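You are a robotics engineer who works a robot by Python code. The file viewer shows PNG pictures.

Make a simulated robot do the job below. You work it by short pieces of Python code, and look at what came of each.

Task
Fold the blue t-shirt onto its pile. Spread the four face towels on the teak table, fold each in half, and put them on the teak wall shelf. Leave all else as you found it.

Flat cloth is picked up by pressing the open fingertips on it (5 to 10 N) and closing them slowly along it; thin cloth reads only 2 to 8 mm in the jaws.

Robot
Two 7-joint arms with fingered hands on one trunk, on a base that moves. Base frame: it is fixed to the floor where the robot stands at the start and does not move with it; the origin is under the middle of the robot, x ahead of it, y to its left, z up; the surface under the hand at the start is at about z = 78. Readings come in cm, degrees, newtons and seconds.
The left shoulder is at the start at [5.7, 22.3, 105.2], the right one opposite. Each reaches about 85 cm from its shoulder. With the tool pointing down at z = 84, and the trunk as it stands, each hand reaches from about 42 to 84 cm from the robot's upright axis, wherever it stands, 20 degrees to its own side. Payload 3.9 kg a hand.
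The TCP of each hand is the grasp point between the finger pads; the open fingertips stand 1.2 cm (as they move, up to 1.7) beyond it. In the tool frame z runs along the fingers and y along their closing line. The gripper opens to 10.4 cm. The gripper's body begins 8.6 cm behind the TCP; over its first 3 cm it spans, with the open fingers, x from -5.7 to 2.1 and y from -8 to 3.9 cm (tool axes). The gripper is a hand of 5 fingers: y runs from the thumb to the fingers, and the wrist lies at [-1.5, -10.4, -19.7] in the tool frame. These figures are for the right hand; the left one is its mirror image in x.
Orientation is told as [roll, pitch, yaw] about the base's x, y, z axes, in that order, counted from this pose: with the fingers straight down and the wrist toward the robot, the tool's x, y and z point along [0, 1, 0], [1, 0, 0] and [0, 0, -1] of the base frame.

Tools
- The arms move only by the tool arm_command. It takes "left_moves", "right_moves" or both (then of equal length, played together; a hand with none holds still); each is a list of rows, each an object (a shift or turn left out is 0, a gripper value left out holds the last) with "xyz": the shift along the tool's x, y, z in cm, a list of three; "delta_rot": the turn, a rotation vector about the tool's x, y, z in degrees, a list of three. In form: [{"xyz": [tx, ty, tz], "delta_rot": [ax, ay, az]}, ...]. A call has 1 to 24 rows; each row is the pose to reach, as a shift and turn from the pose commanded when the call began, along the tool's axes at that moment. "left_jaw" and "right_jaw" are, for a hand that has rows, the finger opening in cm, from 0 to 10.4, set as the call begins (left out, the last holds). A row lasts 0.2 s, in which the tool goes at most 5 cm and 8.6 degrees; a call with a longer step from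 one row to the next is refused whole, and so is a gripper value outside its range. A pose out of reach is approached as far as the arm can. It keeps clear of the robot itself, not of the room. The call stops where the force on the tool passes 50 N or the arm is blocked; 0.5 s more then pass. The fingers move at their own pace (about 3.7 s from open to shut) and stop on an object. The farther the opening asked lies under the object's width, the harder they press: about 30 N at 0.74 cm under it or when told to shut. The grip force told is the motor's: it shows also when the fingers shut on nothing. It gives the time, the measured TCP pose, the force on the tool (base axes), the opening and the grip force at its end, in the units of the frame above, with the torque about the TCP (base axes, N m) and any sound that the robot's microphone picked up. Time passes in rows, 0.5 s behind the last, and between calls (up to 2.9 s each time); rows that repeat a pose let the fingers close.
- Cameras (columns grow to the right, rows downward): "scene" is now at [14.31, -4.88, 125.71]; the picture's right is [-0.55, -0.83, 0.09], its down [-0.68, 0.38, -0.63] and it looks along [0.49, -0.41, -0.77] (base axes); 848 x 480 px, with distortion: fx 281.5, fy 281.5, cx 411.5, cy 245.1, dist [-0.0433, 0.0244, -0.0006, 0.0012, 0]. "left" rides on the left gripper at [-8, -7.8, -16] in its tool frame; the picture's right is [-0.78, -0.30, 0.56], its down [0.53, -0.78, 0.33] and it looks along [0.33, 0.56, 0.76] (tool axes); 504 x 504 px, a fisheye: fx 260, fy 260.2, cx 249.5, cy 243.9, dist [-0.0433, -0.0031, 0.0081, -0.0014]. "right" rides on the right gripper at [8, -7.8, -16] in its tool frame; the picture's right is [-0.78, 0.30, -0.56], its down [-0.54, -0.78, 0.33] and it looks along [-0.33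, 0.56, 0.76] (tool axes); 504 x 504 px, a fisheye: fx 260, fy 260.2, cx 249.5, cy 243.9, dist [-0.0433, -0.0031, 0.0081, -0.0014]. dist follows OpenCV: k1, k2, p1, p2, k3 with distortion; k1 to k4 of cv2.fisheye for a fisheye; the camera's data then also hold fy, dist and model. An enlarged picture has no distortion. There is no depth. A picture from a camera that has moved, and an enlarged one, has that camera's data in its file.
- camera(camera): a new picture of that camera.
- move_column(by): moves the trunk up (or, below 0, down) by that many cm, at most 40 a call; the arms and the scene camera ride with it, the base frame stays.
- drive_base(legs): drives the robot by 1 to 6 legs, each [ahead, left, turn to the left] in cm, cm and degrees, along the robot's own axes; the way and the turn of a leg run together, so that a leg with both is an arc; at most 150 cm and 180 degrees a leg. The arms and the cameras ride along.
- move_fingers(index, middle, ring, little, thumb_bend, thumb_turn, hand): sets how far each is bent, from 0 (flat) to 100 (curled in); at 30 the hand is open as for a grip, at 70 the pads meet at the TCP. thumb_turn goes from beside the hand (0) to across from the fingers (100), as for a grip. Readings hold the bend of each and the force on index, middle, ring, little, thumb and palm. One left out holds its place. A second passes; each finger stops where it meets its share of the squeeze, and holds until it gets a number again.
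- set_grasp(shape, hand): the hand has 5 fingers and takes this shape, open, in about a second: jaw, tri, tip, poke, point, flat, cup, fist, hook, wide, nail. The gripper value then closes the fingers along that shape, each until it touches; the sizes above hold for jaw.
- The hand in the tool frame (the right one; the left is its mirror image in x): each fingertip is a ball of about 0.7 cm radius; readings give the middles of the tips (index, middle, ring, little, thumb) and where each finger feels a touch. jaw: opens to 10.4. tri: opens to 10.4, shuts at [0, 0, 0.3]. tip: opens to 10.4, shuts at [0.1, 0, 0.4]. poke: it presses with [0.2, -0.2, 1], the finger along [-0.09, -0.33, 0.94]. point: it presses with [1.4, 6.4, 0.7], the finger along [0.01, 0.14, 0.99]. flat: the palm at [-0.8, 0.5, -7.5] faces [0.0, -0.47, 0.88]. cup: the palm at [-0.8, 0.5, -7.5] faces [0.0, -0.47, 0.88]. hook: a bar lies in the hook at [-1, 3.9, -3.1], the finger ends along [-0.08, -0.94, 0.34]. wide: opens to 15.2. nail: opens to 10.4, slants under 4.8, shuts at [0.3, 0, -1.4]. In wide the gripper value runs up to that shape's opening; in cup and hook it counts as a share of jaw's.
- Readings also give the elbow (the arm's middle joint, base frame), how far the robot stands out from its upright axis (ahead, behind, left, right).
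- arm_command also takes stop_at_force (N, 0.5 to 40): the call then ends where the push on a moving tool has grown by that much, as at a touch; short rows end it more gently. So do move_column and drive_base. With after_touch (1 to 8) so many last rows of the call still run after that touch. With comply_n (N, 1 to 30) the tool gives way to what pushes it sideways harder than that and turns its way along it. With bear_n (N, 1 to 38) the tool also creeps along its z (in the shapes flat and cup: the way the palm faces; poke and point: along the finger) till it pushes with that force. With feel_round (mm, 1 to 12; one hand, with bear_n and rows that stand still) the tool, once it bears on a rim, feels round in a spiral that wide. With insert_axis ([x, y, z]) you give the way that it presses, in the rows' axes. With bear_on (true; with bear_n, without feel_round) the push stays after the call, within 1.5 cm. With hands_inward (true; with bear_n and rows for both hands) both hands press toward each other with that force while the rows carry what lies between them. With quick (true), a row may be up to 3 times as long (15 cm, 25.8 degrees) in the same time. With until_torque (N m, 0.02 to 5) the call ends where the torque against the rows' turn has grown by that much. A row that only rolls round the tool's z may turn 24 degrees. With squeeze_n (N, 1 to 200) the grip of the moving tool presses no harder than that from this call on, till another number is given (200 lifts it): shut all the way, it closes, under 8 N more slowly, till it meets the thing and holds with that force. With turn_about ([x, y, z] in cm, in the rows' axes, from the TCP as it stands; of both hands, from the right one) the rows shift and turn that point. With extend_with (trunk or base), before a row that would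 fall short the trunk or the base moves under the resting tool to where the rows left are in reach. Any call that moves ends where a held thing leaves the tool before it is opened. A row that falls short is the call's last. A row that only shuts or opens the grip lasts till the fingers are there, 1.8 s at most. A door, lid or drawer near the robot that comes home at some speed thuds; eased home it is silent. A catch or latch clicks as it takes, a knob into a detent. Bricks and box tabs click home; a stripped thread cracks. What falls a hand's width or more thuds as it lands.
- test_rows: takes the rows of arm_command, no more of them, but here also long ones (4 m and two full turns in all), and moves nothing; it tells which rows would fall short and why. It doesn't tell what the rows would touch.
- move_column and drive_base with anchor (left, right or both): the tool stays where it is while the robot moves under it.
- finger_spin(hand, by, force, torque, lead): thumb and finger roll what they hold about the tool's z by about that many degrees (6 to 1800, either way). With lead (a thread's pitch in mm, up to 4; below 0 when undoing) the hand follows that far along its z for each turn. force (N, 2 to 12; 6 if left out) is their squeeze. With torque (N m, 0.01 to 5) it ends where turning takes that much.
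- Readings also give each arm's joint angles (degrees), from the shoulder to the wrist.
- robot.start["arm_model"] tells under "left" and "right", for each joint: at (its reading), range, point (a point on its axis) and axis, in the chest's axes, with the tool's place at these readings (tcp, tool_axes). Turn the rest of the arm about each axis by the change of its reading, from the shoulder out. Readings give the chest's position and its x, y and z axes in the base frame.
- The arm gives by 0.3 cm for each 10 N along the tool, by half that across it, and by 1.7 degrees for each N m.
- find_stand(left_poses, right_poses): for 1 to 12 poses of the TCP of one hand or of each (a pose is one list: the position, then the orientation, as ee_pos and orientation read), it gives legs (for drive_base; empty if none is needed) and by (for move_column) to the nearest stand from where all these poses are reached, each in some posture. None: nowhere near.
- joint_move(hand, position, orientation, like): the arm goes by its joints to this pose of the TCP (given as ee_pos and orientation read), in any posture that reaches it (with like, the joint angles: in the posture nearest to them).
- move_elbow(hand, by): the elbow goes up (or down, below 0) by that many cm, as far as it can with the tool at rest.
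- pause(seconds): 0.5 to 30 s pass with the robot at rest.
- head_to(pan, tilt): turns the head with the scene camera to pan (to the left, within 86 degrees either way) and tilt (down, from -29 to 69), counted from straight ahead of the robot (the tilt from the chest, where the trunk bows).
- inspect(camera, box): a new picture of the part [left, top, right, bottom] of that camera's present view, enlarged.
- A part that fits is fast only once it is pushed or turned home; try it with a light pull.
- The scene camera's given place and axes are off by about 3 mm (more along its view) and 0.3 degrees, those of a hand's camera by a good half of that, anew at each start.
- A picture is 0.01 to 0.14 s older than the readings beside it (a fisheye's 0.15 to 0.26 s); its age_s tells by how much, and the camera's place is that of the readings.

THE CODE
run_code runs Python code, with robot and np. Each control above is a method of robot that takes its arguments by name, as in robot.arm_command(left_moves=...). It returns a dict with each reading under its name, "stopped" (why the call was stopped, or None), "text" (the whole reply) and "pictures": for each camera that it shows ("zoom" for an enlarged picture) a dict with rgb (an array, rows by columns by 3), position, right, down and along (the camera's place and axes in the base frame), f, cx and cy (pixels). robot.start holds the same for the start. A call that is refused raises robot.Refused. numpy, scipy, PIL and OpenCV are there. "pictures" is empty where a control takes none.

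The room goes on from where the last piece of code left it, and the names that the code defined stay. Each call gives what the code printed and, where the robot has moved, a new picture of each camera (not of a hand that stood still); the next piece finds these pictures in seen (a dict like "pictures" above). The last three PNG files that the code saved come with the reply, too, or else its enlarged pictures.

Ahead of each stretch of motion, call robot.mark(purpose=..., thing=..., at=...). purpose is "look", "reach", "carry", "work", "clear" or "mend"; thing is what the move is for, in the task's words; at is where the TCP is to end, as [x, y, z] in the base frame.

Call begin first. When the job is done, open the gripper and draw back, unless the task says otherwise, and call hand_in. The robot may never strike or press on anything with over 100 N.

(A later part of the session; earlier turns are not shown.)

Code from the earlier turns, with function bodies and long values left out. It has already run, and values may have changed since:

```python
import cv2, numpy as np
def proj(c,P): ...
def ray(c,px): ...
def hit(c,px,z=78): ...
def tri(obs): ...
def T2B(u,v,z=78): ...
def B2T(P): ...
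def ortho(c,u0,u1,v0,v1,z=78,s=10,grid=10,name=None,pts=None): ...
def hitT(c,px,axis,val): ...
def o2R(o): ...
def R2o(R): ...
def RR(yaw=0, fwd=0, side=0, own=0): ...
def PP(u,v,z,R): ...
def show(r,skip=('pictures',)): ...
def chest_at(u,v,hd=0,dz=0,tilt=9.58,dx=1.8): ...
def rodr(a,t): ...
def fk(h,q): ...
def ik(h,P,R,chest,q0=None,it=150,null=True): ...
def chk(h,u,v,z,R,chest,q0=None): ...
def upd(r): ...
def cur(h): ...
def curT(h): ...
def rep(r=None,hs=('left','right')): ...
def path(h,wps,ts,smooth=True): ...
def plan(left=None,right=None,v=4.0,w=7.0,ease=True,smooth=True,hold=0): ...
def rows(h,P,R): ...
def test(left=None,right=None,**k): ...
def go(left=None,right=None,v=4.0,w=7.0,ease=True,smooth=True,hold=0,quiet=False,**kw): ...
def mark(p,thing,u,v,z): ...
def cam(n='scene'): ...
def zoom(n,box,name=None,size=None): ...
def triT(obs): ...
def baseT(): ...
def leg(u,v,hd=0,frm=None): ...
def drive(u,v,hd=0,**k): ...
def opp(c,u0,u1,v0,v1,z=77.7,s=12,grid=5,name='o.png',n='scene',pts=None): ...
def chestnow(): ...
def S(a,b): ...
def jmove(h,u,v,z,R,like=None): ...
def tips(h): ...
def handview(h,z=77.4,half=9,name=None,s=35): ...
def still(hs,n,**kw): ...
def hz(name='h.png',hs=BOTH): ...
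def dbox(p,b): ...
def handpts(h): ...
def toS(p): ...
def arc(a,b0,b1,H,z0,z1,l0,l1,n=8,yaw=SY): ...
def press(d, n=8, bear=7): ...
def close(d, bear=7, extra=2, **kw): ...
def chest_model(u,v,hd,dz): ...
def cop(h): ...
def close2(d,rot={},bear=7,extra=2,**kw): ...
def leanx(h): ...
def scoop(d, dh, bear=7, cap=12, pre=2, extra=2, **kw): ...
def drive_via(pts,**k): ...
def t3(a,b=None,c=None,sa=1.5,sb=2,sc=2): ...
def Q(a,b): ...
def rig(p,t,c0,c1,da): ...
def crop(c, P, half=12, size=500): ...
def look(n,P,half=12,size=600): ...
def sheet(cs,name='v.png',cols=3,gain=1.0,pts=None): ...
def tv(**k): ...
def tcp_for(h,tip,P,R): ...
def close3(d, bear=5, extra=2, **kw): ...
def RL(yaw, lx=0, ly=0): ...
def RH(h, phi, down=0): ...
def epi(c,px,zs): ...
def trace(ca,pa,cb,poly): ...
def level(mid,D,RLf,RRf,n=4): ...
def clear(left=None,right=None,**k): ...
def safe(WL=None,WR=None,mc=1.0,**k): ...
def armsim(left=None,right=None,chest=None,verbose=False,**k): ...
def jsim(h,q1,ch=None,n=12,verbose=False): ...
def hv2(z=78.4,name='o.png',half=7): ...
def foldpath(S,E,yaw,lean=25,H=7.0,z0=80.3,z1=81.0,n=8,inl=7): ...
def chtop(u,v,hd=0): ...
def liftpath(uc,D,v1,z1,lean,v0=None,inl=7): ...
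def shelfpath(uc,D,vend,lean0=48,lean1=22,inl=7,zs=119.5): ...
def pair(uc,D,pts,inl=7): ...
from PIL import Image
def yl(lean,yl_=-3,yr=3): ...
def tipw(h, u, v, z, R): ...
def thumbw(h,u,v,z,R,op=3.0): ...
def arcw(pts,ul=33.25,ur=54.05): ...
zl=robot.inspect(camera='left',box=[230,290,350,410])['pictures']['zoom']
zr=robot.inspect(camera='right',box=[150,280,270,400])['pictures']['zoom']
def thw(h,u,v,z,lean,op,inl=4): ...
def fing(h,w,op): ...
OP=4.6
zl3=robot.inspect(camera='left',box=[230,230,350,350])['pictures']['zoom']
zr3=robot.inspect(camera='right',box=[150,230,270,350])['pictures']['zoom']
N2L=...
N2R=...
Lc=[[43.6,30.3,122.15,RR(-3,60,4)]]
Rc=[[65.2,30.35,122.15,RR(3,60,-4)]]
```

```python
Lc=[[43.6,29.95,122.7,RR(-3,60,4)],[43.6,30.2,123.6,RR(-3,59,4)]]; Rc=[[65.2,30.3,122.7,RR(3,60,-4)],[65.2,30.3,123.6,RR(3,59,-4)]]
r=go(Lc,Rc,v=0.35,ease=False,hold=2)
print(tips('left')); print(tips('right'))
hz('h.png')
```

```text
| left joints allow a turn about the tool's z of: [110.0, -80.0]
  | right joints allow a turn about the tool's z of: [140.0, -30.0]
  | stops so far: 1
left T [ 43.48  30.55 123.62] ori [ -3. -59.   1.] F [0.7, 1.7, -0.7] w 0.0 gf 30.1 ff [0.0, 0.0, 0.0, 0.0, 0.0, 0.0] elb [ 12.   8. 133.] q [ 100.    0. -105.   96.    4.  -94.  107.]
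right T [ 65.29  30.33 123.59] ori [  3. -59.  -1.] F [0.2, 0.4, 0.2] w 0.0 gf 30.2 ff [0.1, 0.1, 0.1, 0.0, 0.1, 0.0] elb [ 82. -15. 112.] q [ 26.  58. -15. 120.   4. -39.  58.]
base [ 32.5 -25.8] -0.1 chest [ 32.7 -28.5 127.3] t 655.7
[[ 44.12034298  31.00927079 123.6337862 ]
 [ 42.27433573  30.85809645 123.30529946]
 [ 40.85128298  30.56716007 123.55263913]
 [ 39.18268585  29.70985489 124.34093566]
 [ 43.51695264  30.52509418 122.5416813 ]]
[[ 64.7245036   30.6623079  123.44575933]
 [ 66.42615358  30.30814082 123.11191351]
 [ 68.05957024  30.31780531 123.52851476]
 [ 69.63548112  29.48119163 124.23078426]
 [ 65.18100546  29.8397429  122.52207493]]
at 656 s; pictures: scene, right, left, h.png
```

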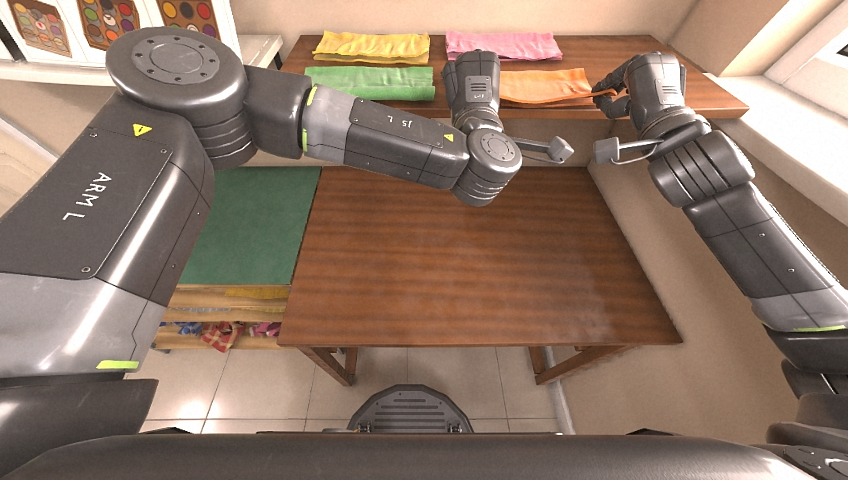

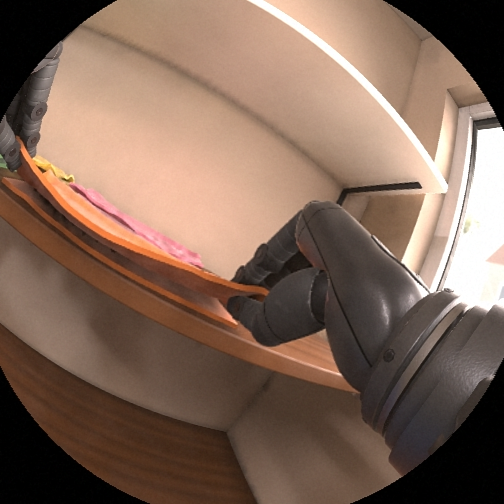

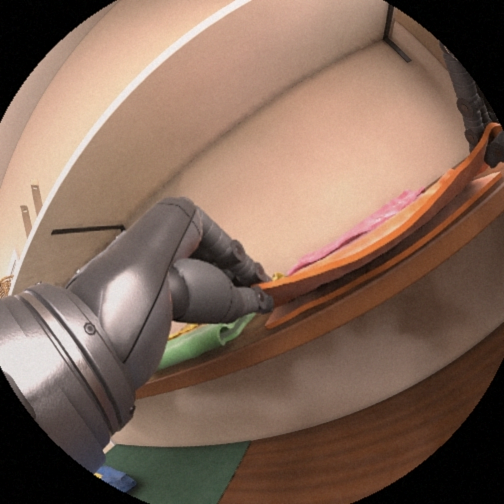

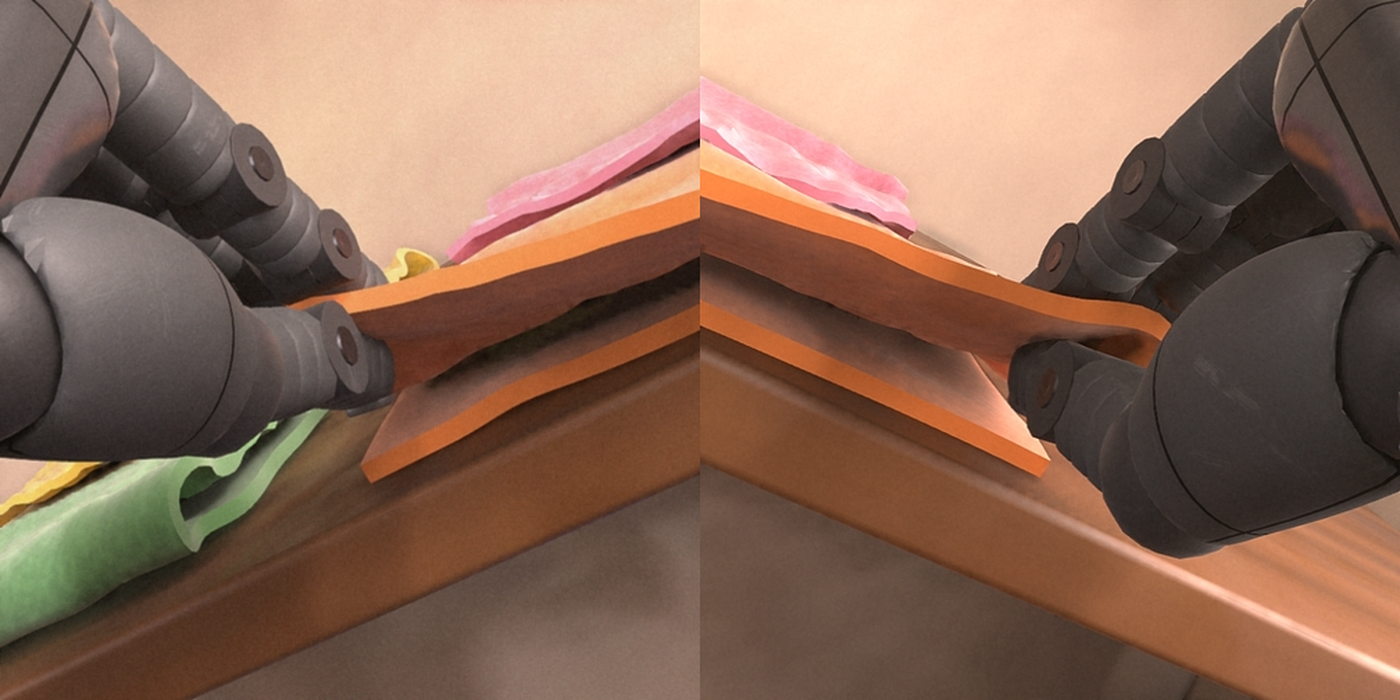

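```python
L7,R7=pair(54.4,21.6,[(32.5,127.2,54),(35.8,129.9,48),(39.3,130.9,43),(42.0,130.7,40)],inl=4)
L8,R8=pair(54.4,21.6,[(38.6,128.9,41),(35.8,125.9,42),(34.0,123.0,42)],inl=4)
print(armsim(L7+L8,R7+R8,v=1.8)); ok=safe(L7+L8,R7+R8,v=1.8)
if ok:
    mark('mend','orange face towel',65.2,34,123)
    r=go(L7,R7,v=1.6)
    zoom('scene',[430,20,650,130],name='c.png')
    hz('h.png')
```

```text
left arm {} end elb [ 11.   8. 133.] q [101.   2. -98.  86.  22. -80.  97.] marg 25
right arm {} end elb [ 82. -10. 118.] q [ 51.  59. -33. 109.  32. -50.  43.] marg 35
8.2
left {}
right {}
N 17 ['every row is in reach']
  | left joints allow a turn about the tool's z of: [50.0, -40.0]
  | right joints allow a turn about the tool's z of: [130.0, -90.0]
  | stops so far: 1
left T [ 43.6   42.03 130.65] ori [ -3. -40.  -1.] F [0.2, 1.5, -0.6] w 0.0 gf 29.4 ff [0.0, 0.0, 0.0, 0.1, 0.0, 0.1] elb [ 14.   7. 136.] q [106.  -3. -92.  62.  32. -65.  80.]
right T [ 65.07  42.04 130.71] ori [  2. -40.   1.] F [0.1, 0.4, -0.2] w 0.0 gf 29.7 ff [0.1, 0.1, 0.1, 0.1, 0.0, 0.1] elb [ 77.  -1. 121.] q [ 72.  45. -37.  86.  40. -55.  26.]
base [ 32.5 -25.8] -0.1 chest [ 32.7 -28.3 127.3] t 658.4
at 659 s; pictures: scene, right, left, c.png, h.png
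```

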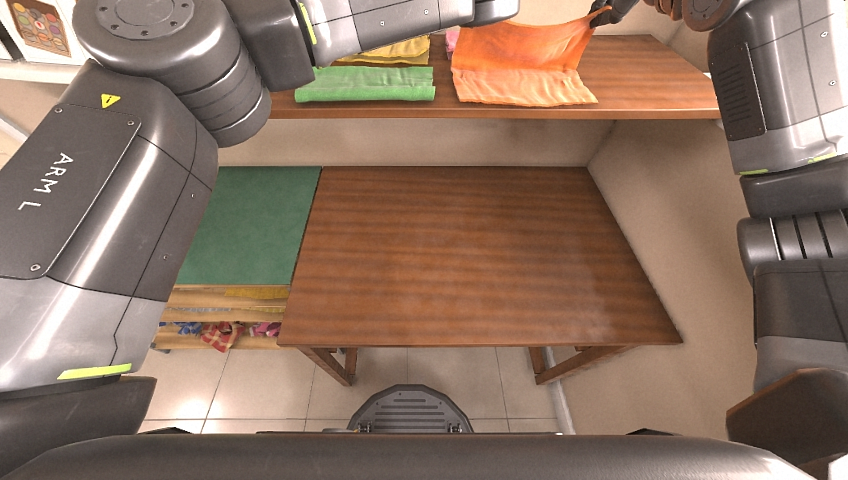

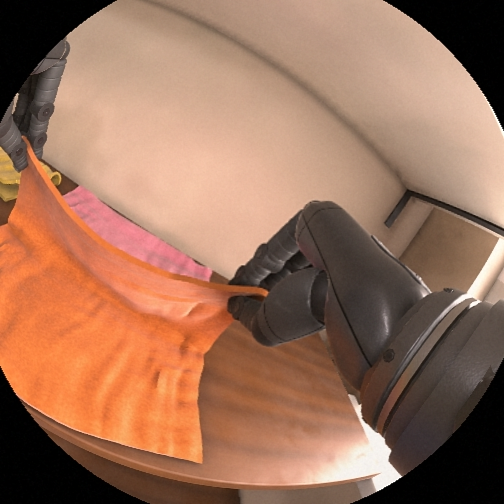

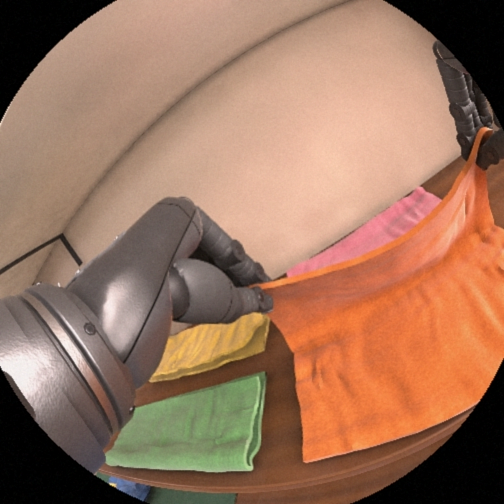

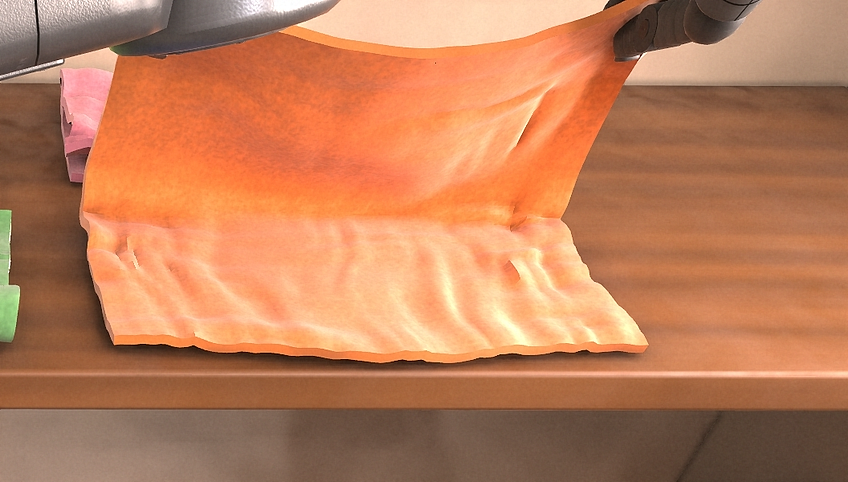

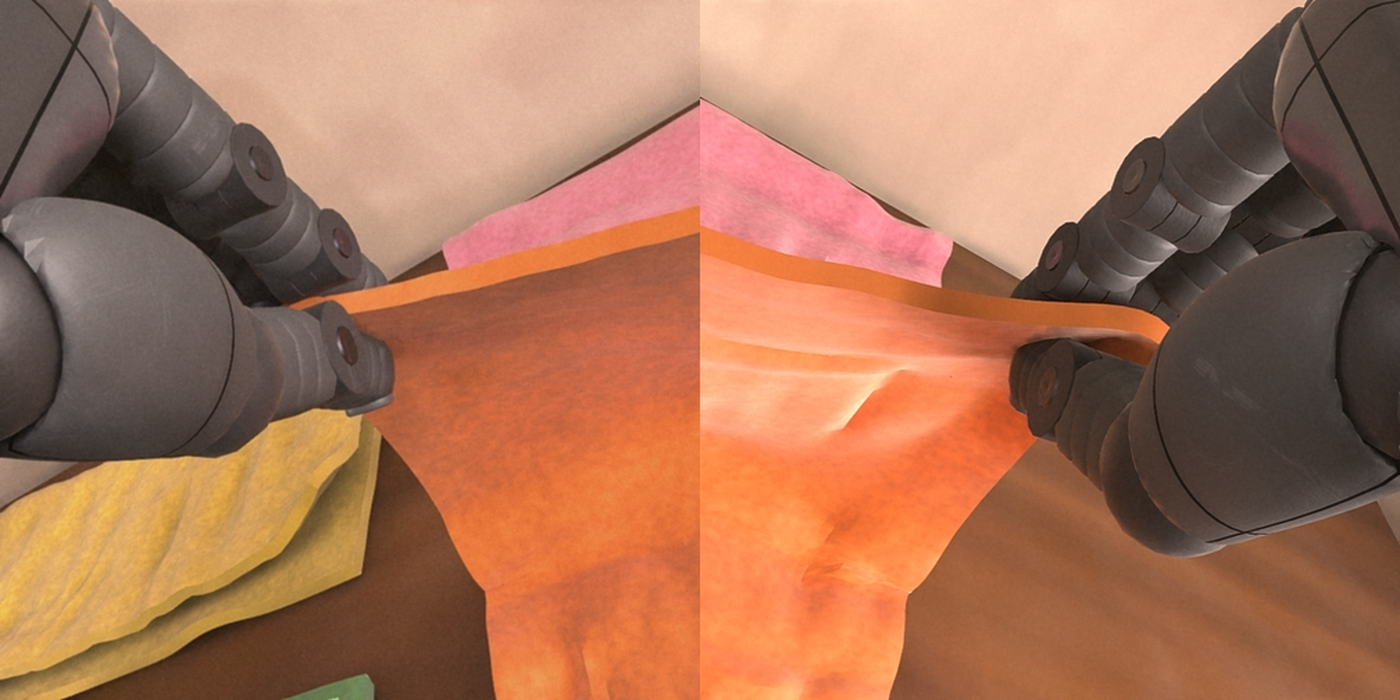

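```python
sc,cl,cr=seen['scene'],seen['left'],seen['right']
zc=robot.inspect(camera='scene',box=[430,20,650,130])['pictures']['zoom']
print('hem L',triT([(zc,(114,336)),(cl,(304,460))]),np.round(hitT(cl,(304,460),2,120.5),1))
print('hem R',triT([(zc,(647,345)),(cr,(202,461))]),np.round(hitT(cr,(202,461),2,120.5),1))
print('hem mid',np.round(hitT(zc,(400,351),2,120.5),1),np.round(hitT(cl,(420,434),2,120.5),1),np.round(hitT(cr,(70,425),2,120.5),1))
print('kink L',triT([(zc,(83,212)),(cl,(294,352))]))
print('kink R',triT([(zc,(563,219)),(cr,(205,353))]))
print(tips('left')); print(tips('right'))
a=robot.inspect(camera='right',box=[0,110,80,210])['pictures']['zoom']
b=robot.inspect(camera='left',box=[430,100,504,200])['pictures']['zoom']
c=robot.inspect(camera='scene',box=[565,0,635,50])['pictures']['zoom']
W=Image.new('RGB',(1800,504)); W.paste(Image.fromarray(a['rgb']),(0,0)); W.paste(Image.fromarray(b['rgb']),(504,0)); W.paste(Image.fromarray(c['rgb']),(1008,0)); W.save('v.png')
```

```text
hem L (array([ 41.8,  32.5, 120.5]), array([1.3, 0.8])) [ 41.7  32.5 120.5]
hem R (array([ 68.1,  33. , 119.6]), array([1.4, 0.8])) [ 67.6  32.6 120.5]
hem mid [ 55.2  30.8 120.5] [ 50.2  31.2 120.5] [ 57.8  31.6 120.5]
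kink L (array([ 41.3,  45. , 120.8]), array([2.2, 1. ]))
kink R (array([ 68.2,  46. , 119.9]), array([3.8, 1.9]))
[[ 44.25690558  42.4499793  130.51079143]
 [ 42.40522115  42.25069585 130.2461202 ]
 [ 40.97629305  42.09981389 130.57215565]
 [ 39.28974013  41.60285262 131.59644504]
 [ 43.63286778  41.6465364  129.64116144]]
[[ 64.49970038  42.28882226 130.461916  ]
 [ 66.21267768  41.88509623 130.27426188]
 [ 67.83919326  42.06690411 130.67810958]
 [ 69.42030795  41.53942584 131.62597192]
 [ 64.99832487  41.27925764 130.02344947]]
at 659 s; pictures: v.png
```

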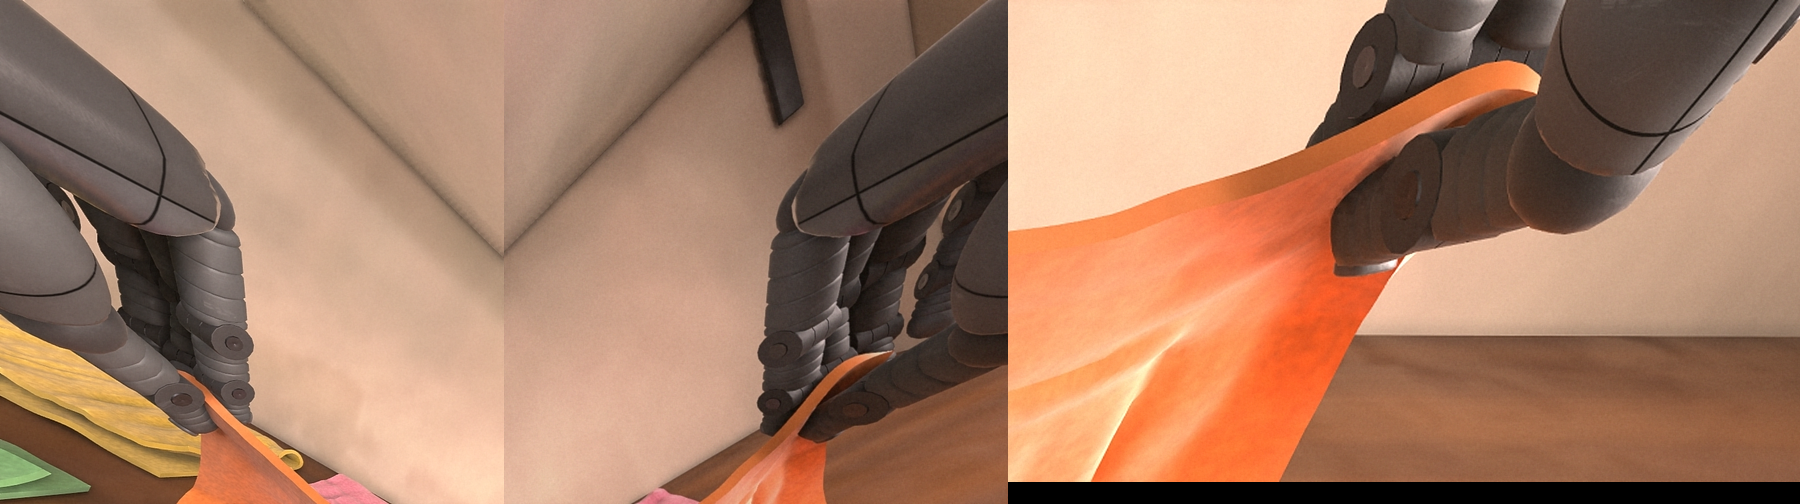

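```python
L8=[[43.8,v,z,RR(-3,l,4)] for v,z,l in [(39.0,128.9,41),(36.3,126.0,42),(34.0,123.2,42)]]
R8=[[65.3,v,z,RR(3,l,-4)] for v,z,l in [(39.2,128.9,41),(36.6,126.0,42),(34.4,123.2,42)]]
if safe(L8,R8,v=1.4):
    r=go(L8,R8,v=1.4)
    zoom('scene',[430,30,650,140],name='c.png')
    hz('h.png')
    print(tips('left')); print(tips('right'))
```

```text
left {}
right {}
N 10 ['every row is in reach']
  | left joints allow a turn about the tool's z of: [70.0, -70.0]
  | right joints allow a turn about the tool's z of: [90.0, -200.0]
  | stops so far: 1
left T [ 43.82  34.   123.24] ori [ -3. -42.  -0.] F [0.3, 1.3, -0.4] w 0.0 gf 30.3 ff [0.0, 0.0, 0.2, 0.1, 0.0, 0.0] elb [ 11.   8. 134.] q [101.   2. -97.  86.  22. -80.  96.]
right T [ 65.32  34.33 123.22] ori [  3. -42.   1.] F [-0.2, 0.4, 0.7] w 0.0 gf 29.4 ff [0.0, 0.1, 0.0, 0.0, 0.1, 0.0] elb [ 82. -10. 117.] q [ 51.  58. -32. 108.  32. -50.  42.]
base [ 32.5 -25.8] -0.1 chest [ 32.7 -28.4 127.3] t 661.1
[[ 44.46702224  34.43381806 123.11753984]
 [ 42.61741833  34.23206496 122.840482  ]
 [ 41.18859228  34.06077558 123.15673518]
 [ 39.50243886  33.51761908 124.15796825]
 [ 43.85064875  33.6572329  122.21854082]]
[[ 64.74868883  34.59245303 122.98393749]
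 [ 66.45977511  34.19286157 122.77178093]
 [ 68.08929825  34.36008135 123.16976571]
 [ 69.67623715  33.80137016 124.08958457]
 [ 65.24289281  33.59655701 122.51059454]]
at 662 s; pictures: scene, right, left, c.png, h.png
```

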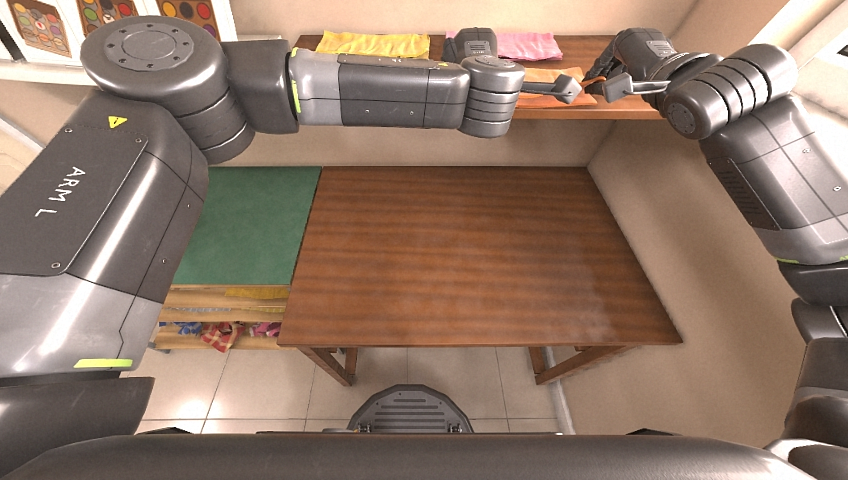

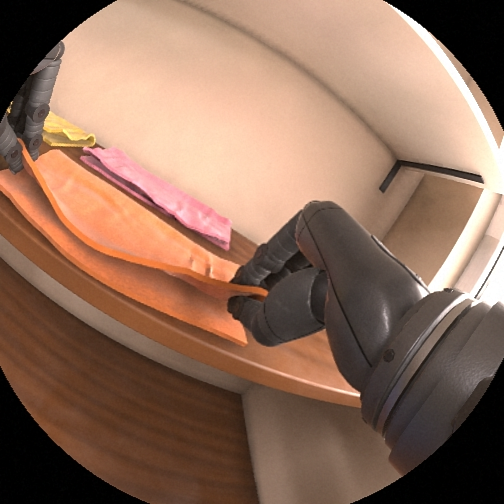

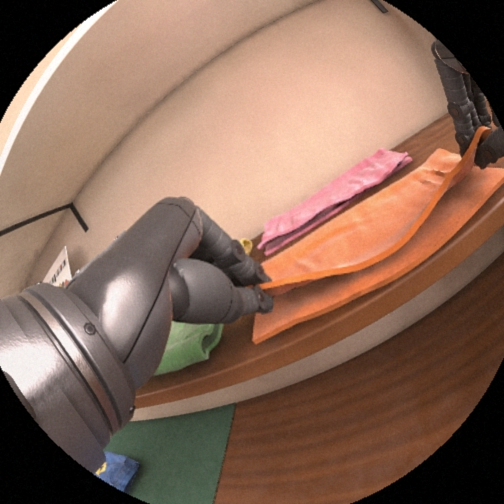

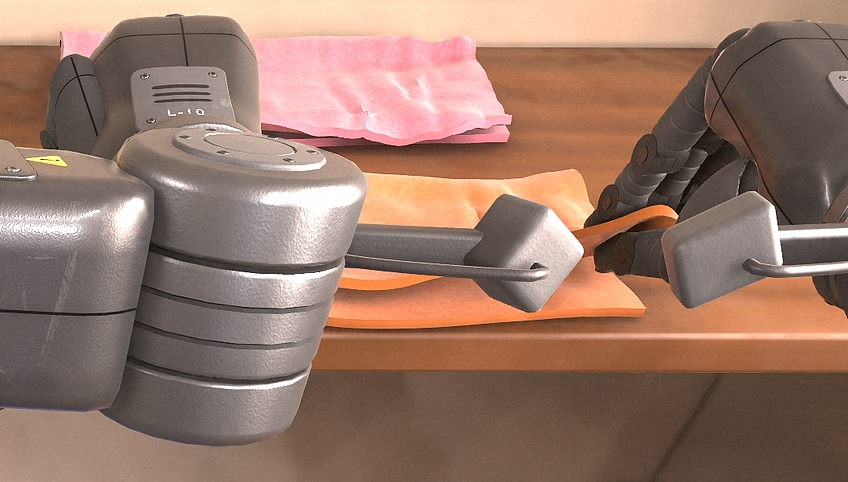

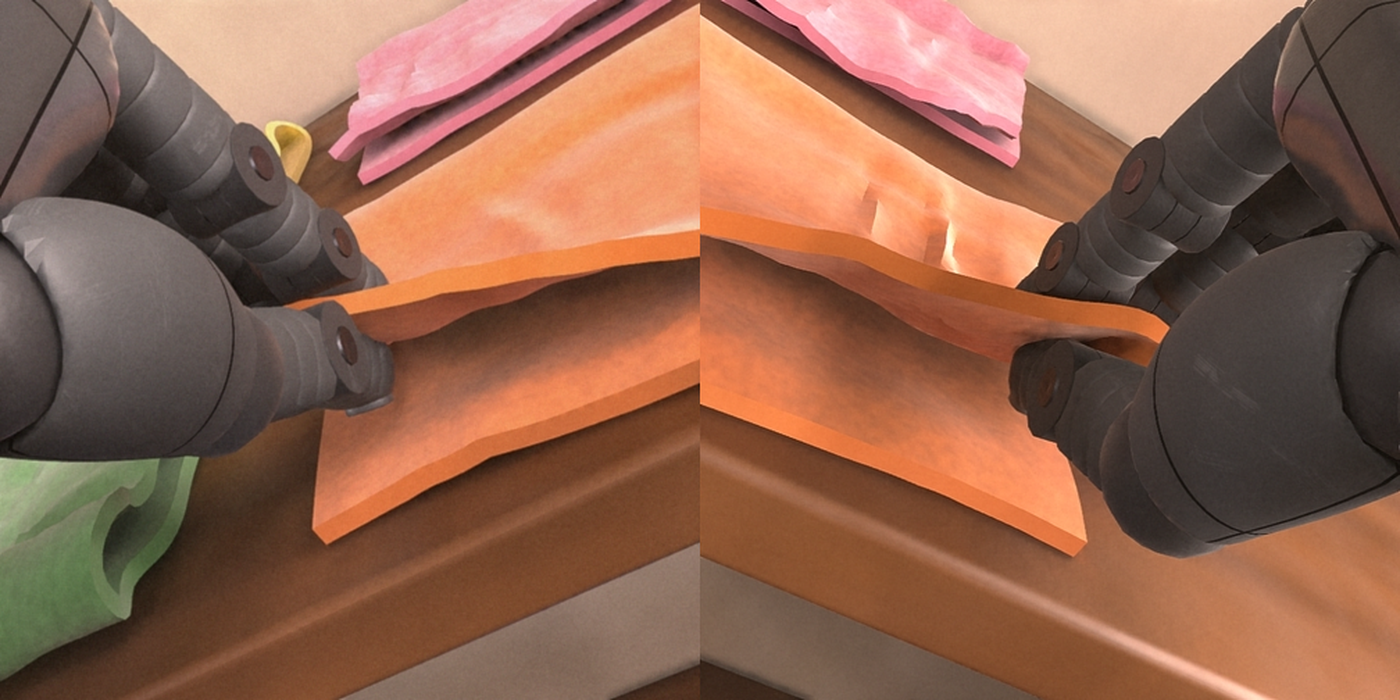

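```python
sc,cl,cr=seen['scene'],seen['left'],seen['right']
print('hem',np.round(hitT(cl,(254,341),2,120.45),1),np.round(hitT(cr,(247,342),2,120.45),1),np.round(hitT(cl,(390,280),2,120.45),1))
for px in [(330,273),(360,265),(390,250),(420,222)]:
    print(px,[np.round(hitT(cl,px,2,z),1) for z in (121.5,122.2,123)])
for px in [(180,271),(130,256),(90,242),(60,215)]:
    print(px,[np.round(hitT(cr,px,2,z),1) for z in (121.5,122.2,123)])
print('crease',np.round(hitT(cl,(439,149),2,121.5),1),np.round(hitT(cr,(57,150),2,121.5),1),triT([(cl,(439,149)),(seen['scene'],(582,68))]))
```

```text
hem [ 42.1  32.  120.4] [ 67.4  32.6 120.4] [ 52.7  30.6 120.4]
(330, 273) [array([ 49.3,  33.8, 121.5]), array([ 49.5,  32.5, 122.2]), array([ 49.6,  30.9, 123. ])]
(360, 265) [array([ 51.5,  32.5, 121.5]), array([ 51.4,  31.3, 122.2]), array([ 51.4,  29.9, 123. ])]
(390, 250) [array([ 53.7,  32. , 121.5]), array([ 53.5,  30.8, 122.2]), array([ 53.2,  29.5, 123. ])]
(420, 222) [array([ 56.8,  32.8, 121.5]), array([ 56.3,  31.6, 122.2]), array([ 55.8,  30.1, 123. ])]
(180, 271) [array([ 60.6,  35.6, 121.5]), array([ 60.5,  34.2, 122.2]), array([ 60.2,  32.6, 123. ])]
(130, 256) [array([ 56.8,  33.5, 121.5]), array([ 57. ,  32.2, 122.2]), array([ 57.1,  30.8, 123. ])]
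(90, 242) [array([ 54.1,  32. , 121.5]), array([ 54.4,  30.9, 122.2]), array([ 54.8,  29.6, 123. ])]
(60, 215) [array([ 51. ,  32.6, 121.5]), array([ 51.5,  31.4, 122.2]), array([ 52.2,  30. , 123. ])]
crease [ 67.6  43.8 121.5] [ 41.5  43.6 121.5] (array([ 68.3,  44.3, 121.1]), array([2.5, 1.6]))
at 662 s; pictures: none, as the robot has not moved
```

```python
L9=[[43.8,33.9,122.55,RR(-3,42,4)]]; R9=[[65.3,34.2,122.4,RR(3,42,-4)]]
r=go(L9,R9,v=0.35,hold=3,bear_n=2.5)
print(tips('left')[4],tips('right')[4])
a=curT('left'); b=curT('right')
L9=[[a[0],a[1]+1.6,a[2],RR(-3,42,4)]]; R9=[[b[0],b[1]+1.6,b[2],RR(3,42,-4)]]
r=go(L9,R9,v=0.4,bear_n=2.5)
zoom('scene',[430,30,650,140],name='c.png')
hz('h.png')
print(tips('left')); print(tips('right'))
```

```text
| left joints allow a turn about the tool's z of: [80.0, -70.0]
  | right joints allow a turn about the tool's z of: [90.0, -200.0]
  | stops so far: 1
left T [ 43.87  34.24 122.14] ori [ -3. -42.  -1.] F [0.0, 1.9, 0.9] w 0.0 gf 30.0 ff [0.0, 0.1, 0.1, 0.0, 0.1, 0.0] elb [ 11.   8. 133.] q [100.   2. -98.  86.  20. -80.  97.]
right T [ 65.3   34.44 122.16] ori [  3. -42.   1.] F [-0.4, 0.4, 1.1] w 0.0 gf 30.1 ff [0.0, 0.0, 0.0, 0.0, 0.0, 0.0] elb [ 82. -10. 117.] q [ 50.  58. -32. 108.  31. -49.  42.]
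base [ 32.5 -25.8] -0.1 chest [ 32.7 -28.5 127.3] t 663.0
[ 43.895997    33.9029464  121.11605948] [ 65.2288225   33.70816706 121.45187633]
  | left joints allow a turn about the tool's z of: [70.0, -70.0]
  | right joints allow a turn about the tool's z of: [220.0, -190.0]
  | stops so far: 1
left T [ 43.79  35.7  122.25] ori [ -3. -42.   0.] F [0.2, 1.3, 0.0] w 0.0 gf 30.2 ff [0.1, 0.0, 0.1, 0.0, 0.1, 0.1] elb [ 12.   8. 133.] q [100.   1. -97.  83.  20. -78.  96.]
right T [ 65.35  35.94 122.32] ori [  3. -42.  -0.] F [0.1, 0.6, 0.8] w 0.0 gf 30.3 ff [0.0, 0.1, 0.1, 0.0, 0.0, 0.0] elb [ 81.  -9. 117.] q [ 51.  56. -33. 105.  30. -49.  41.]
base [ 32.5 -25.8] -0.1 chest [ 32.7 -28.4 127.3] t 664.8
[[ 44.44307716  36.13006871 122.13316647]
 [ 42.59505129  35.92875751 121.84546149]
 [ 41.1647025   35.75503482 122.15339458]
 [ 39.47369009  35.20572516 123.14300861]
 [ 43.83182071  35.35786182 121.22693137]]
[[ 64.78353382  36.20941186 122.08653443]
 [ 66.49127421  35.79840466 121.86928837]
 [ 68.12252959  35.95053542 122.26622932]
 [ 69.70639171  35.3734524  123.17998856]
 [ 65.26958162  35.21314166 121.60559449]]
at 665 s; pictures: scene, right, left, c.png, h.png
```

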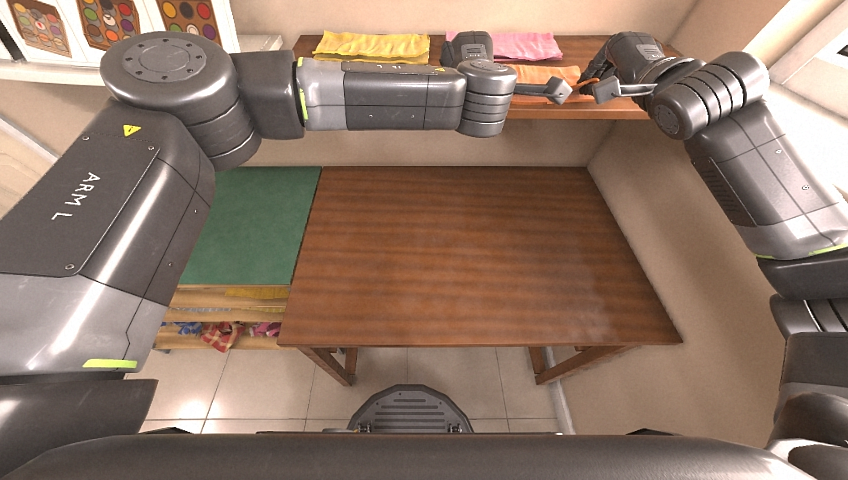

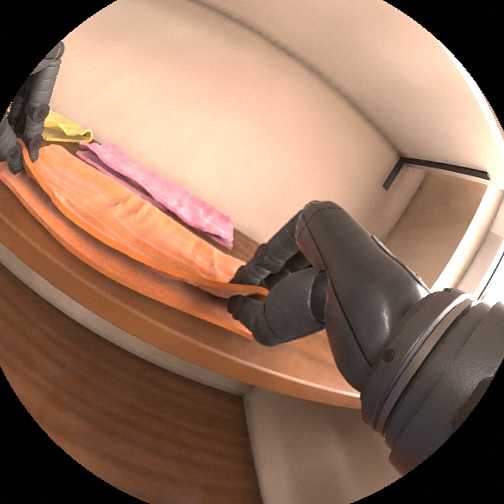

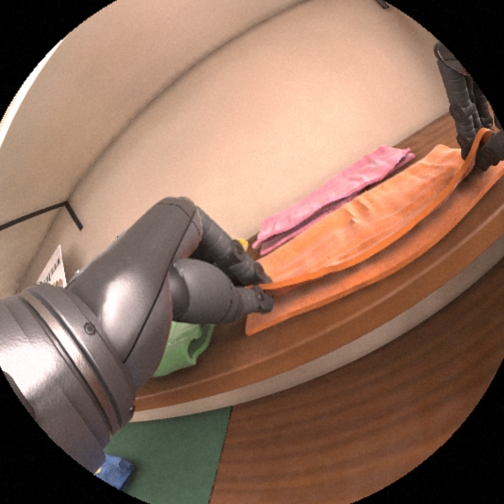

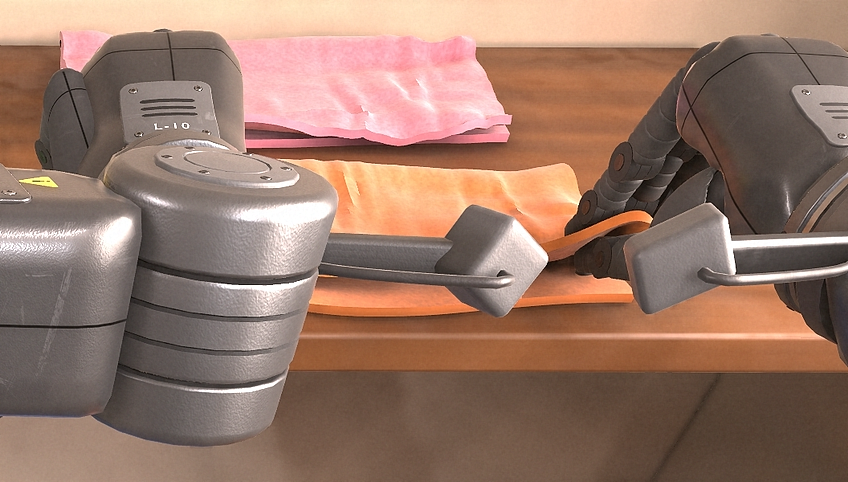

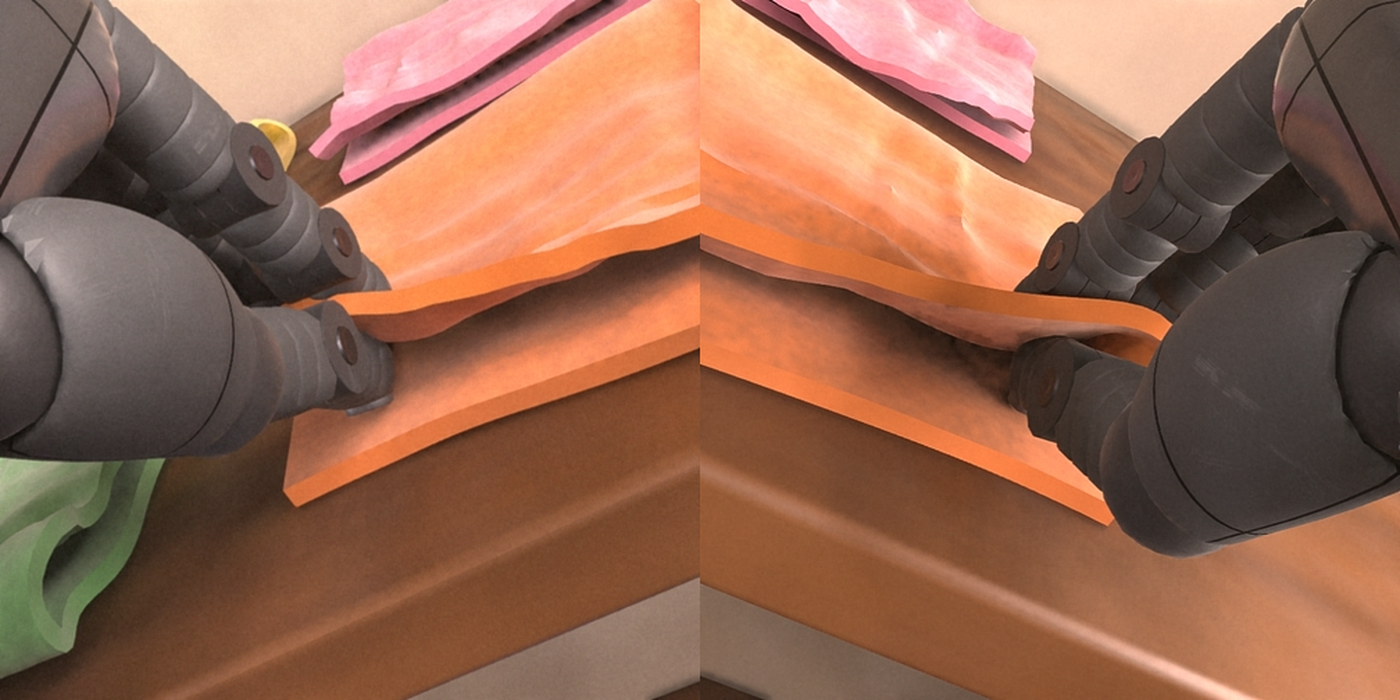

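```python
def two(pts,du=0.2): return [[43.8,v,z,RR(-3,l,4)] for v,z,l in pts],[[65.3,v+du,z,RR(3,l,-4)] for v,z,l in pts]
La,Ra=two([(35.2,123.1,42)]); Lb,Rb=two([(35.9,123.9,42)]); Lc,Rc=two([(33.5,124.0,43),(30,124.6,44),(25,126.5,44)])
if safe(La+Lb+Lc,Ra+Rb+Rc,v=1.2):
    mark('clear','orange face towel',65.3,25,126.5)
    r=go(La,Ra,v=0.5,quiet=True)
    r=go(Lb,Rb,v=0.27,ease=False,left_jaw=2.6,right_jaw=2.6,quiet=True)
    r=go(Lc,Rc,v=1.4)
    hz('h.png')
```

```text
left {}
right {}
N 13 ['every row is in reach']
  | left joints allow a turn about the tool's z of: [80.0, -90.0]
  | right joints allow a turn about the tool's z of: [120.0, -220.0]
  | stops so far: 1
left T [ 43.78  25.01 126.54] ori [ -3. -44.  -0.] F [0.6, 1.5, -0.6] w 2.74 gf 0.0 ff [0.0, 0.0, 0.1, 0.0, 0.0, 0.0] elb [ 11.   7. 136.] q [105.   2. -92. 103.  24. -97.  98.]
right T [ 65.35  25.22 126.48] ori [  3. -44.   1.] F [0.0, -0.3, -0.2] w 2.67 gf 0.1 ff [0.0, 0.0, 0.0, 0.1, 0.1, 0.0] elb [ 86. -17. 121.] q [ 42.  73. -22. 126.  36. -54.  52.]
base [ 32.5 -25.8] -0.1 chest [ 32.7 -28.5 127.2] t 669.9
at 670 s; pictures: scene, right, left, h.png
```

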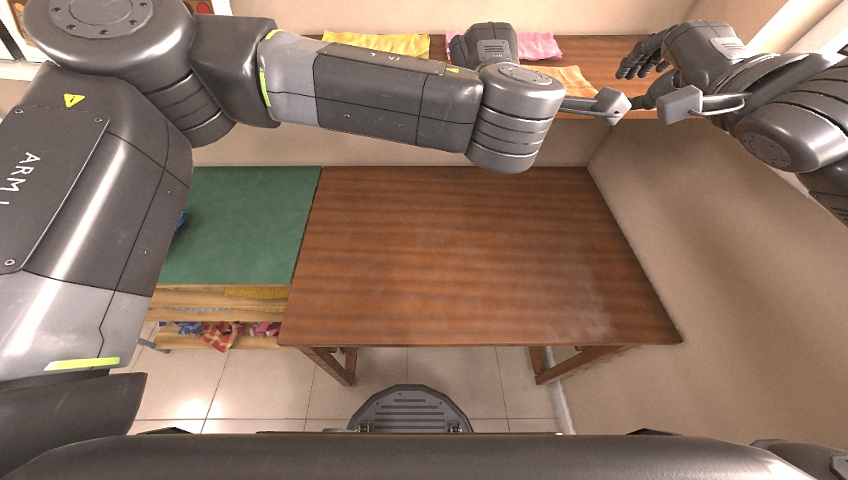

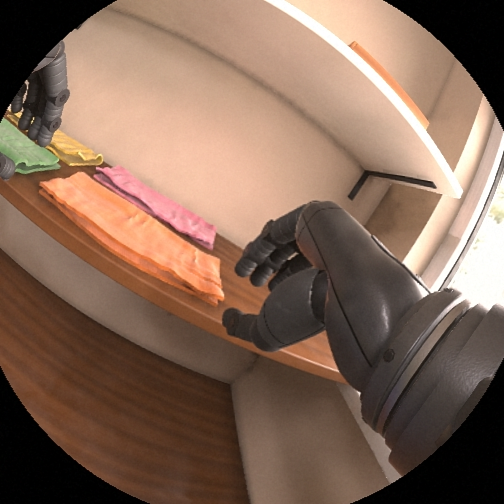

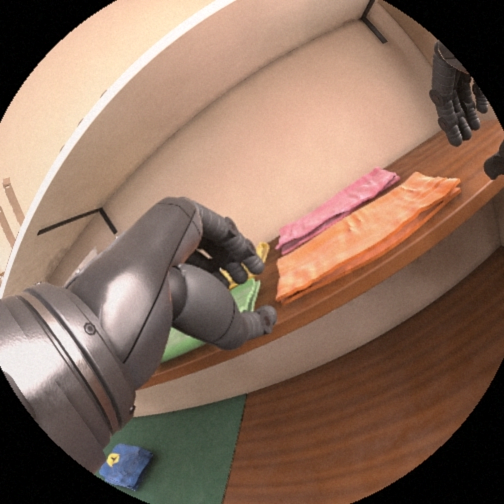

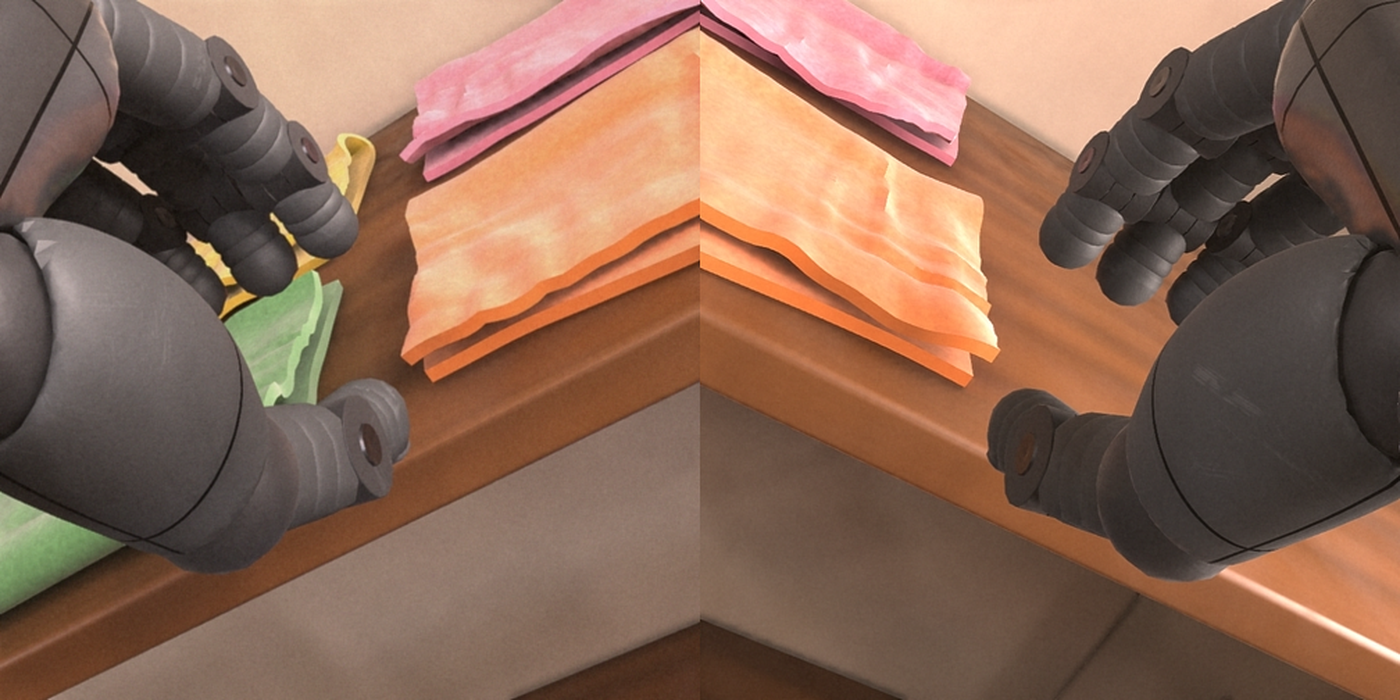

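```python
ZL=[[38,21.5,124.5,RR(-3,44,4)],[29,19,114,RR(-3,40,4)],[20,17,103,RR(-3,35,4)]]
ZR=[[62,21.5,124.5,RR(3,44,-4)],[56,19,114,RR(3,40,-4)],[50,17,103,RR(3,35,-4)]]
c=armsim(ZL,ZR,v=3.5); print(c); ok=safe(ZL,ZR,v=3.5)
if ok and c>2:
    mark('clear','orange face towel',50,17,103)
    r=go(ZL,ZR,v=3.5,left_jaw=10.4,right_jaw=10.4)
    zoom('scene',[270,10,630,130],name='c.png')
    opp(cam(),0,75,26,68,z=120.6,s=20,name='o.png')
    zoom('scene',[30,180,220,290],name='a.png')
```

```text
left arm {} end elb [-10.   1. 125.] q [  88.   42. -123.  137.   -9.  -91.  115.] marg 7
right arm {'sill': (5.7, 3, 0)} end elb [ 79. -17. 106.] q [ 16.  49. -44. 138. -15. -69.  66.] marg 6
5.7
left {}
right {}
N 12 ['every row is in reach']
  | left joints allow a turn about the tool's z of: [80.0, -50.0]
  | right joints allow a turn about the tool's z of: [90.0, -310.0]
  | stops so far: 1
left T [ 19.99  17.13 103.06] ori [ -3. -35.  -1.] F [0.2, 1.3, -0.2] w 9.82 gf 0.0 ff [0.1, 0.0, 0.1, 0.0, 0.0, 0.0] elb [-10.   1. 125.] q [  87.   42. -123.  137.   -9.  -91.  115.]
right T [ 50.    17.16 102.93] ori [  3. -35.   1.] F [0.0, 0.5, 0.1] w 9.73 gf 0.0 ff [0.1, 0.1, 0.0, 0.1, 0.0, 0.0] elb [ 79. -17. 106.] q [ 16.  49. -44. 138. -16. -68.  68.]
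base [ 32.5 -25.8] -0.1 chest [ 32.5 -28.6 127.3] t 673.6
at 677 s; pictures: scene, right, left, c.png, o.png, a.png
```

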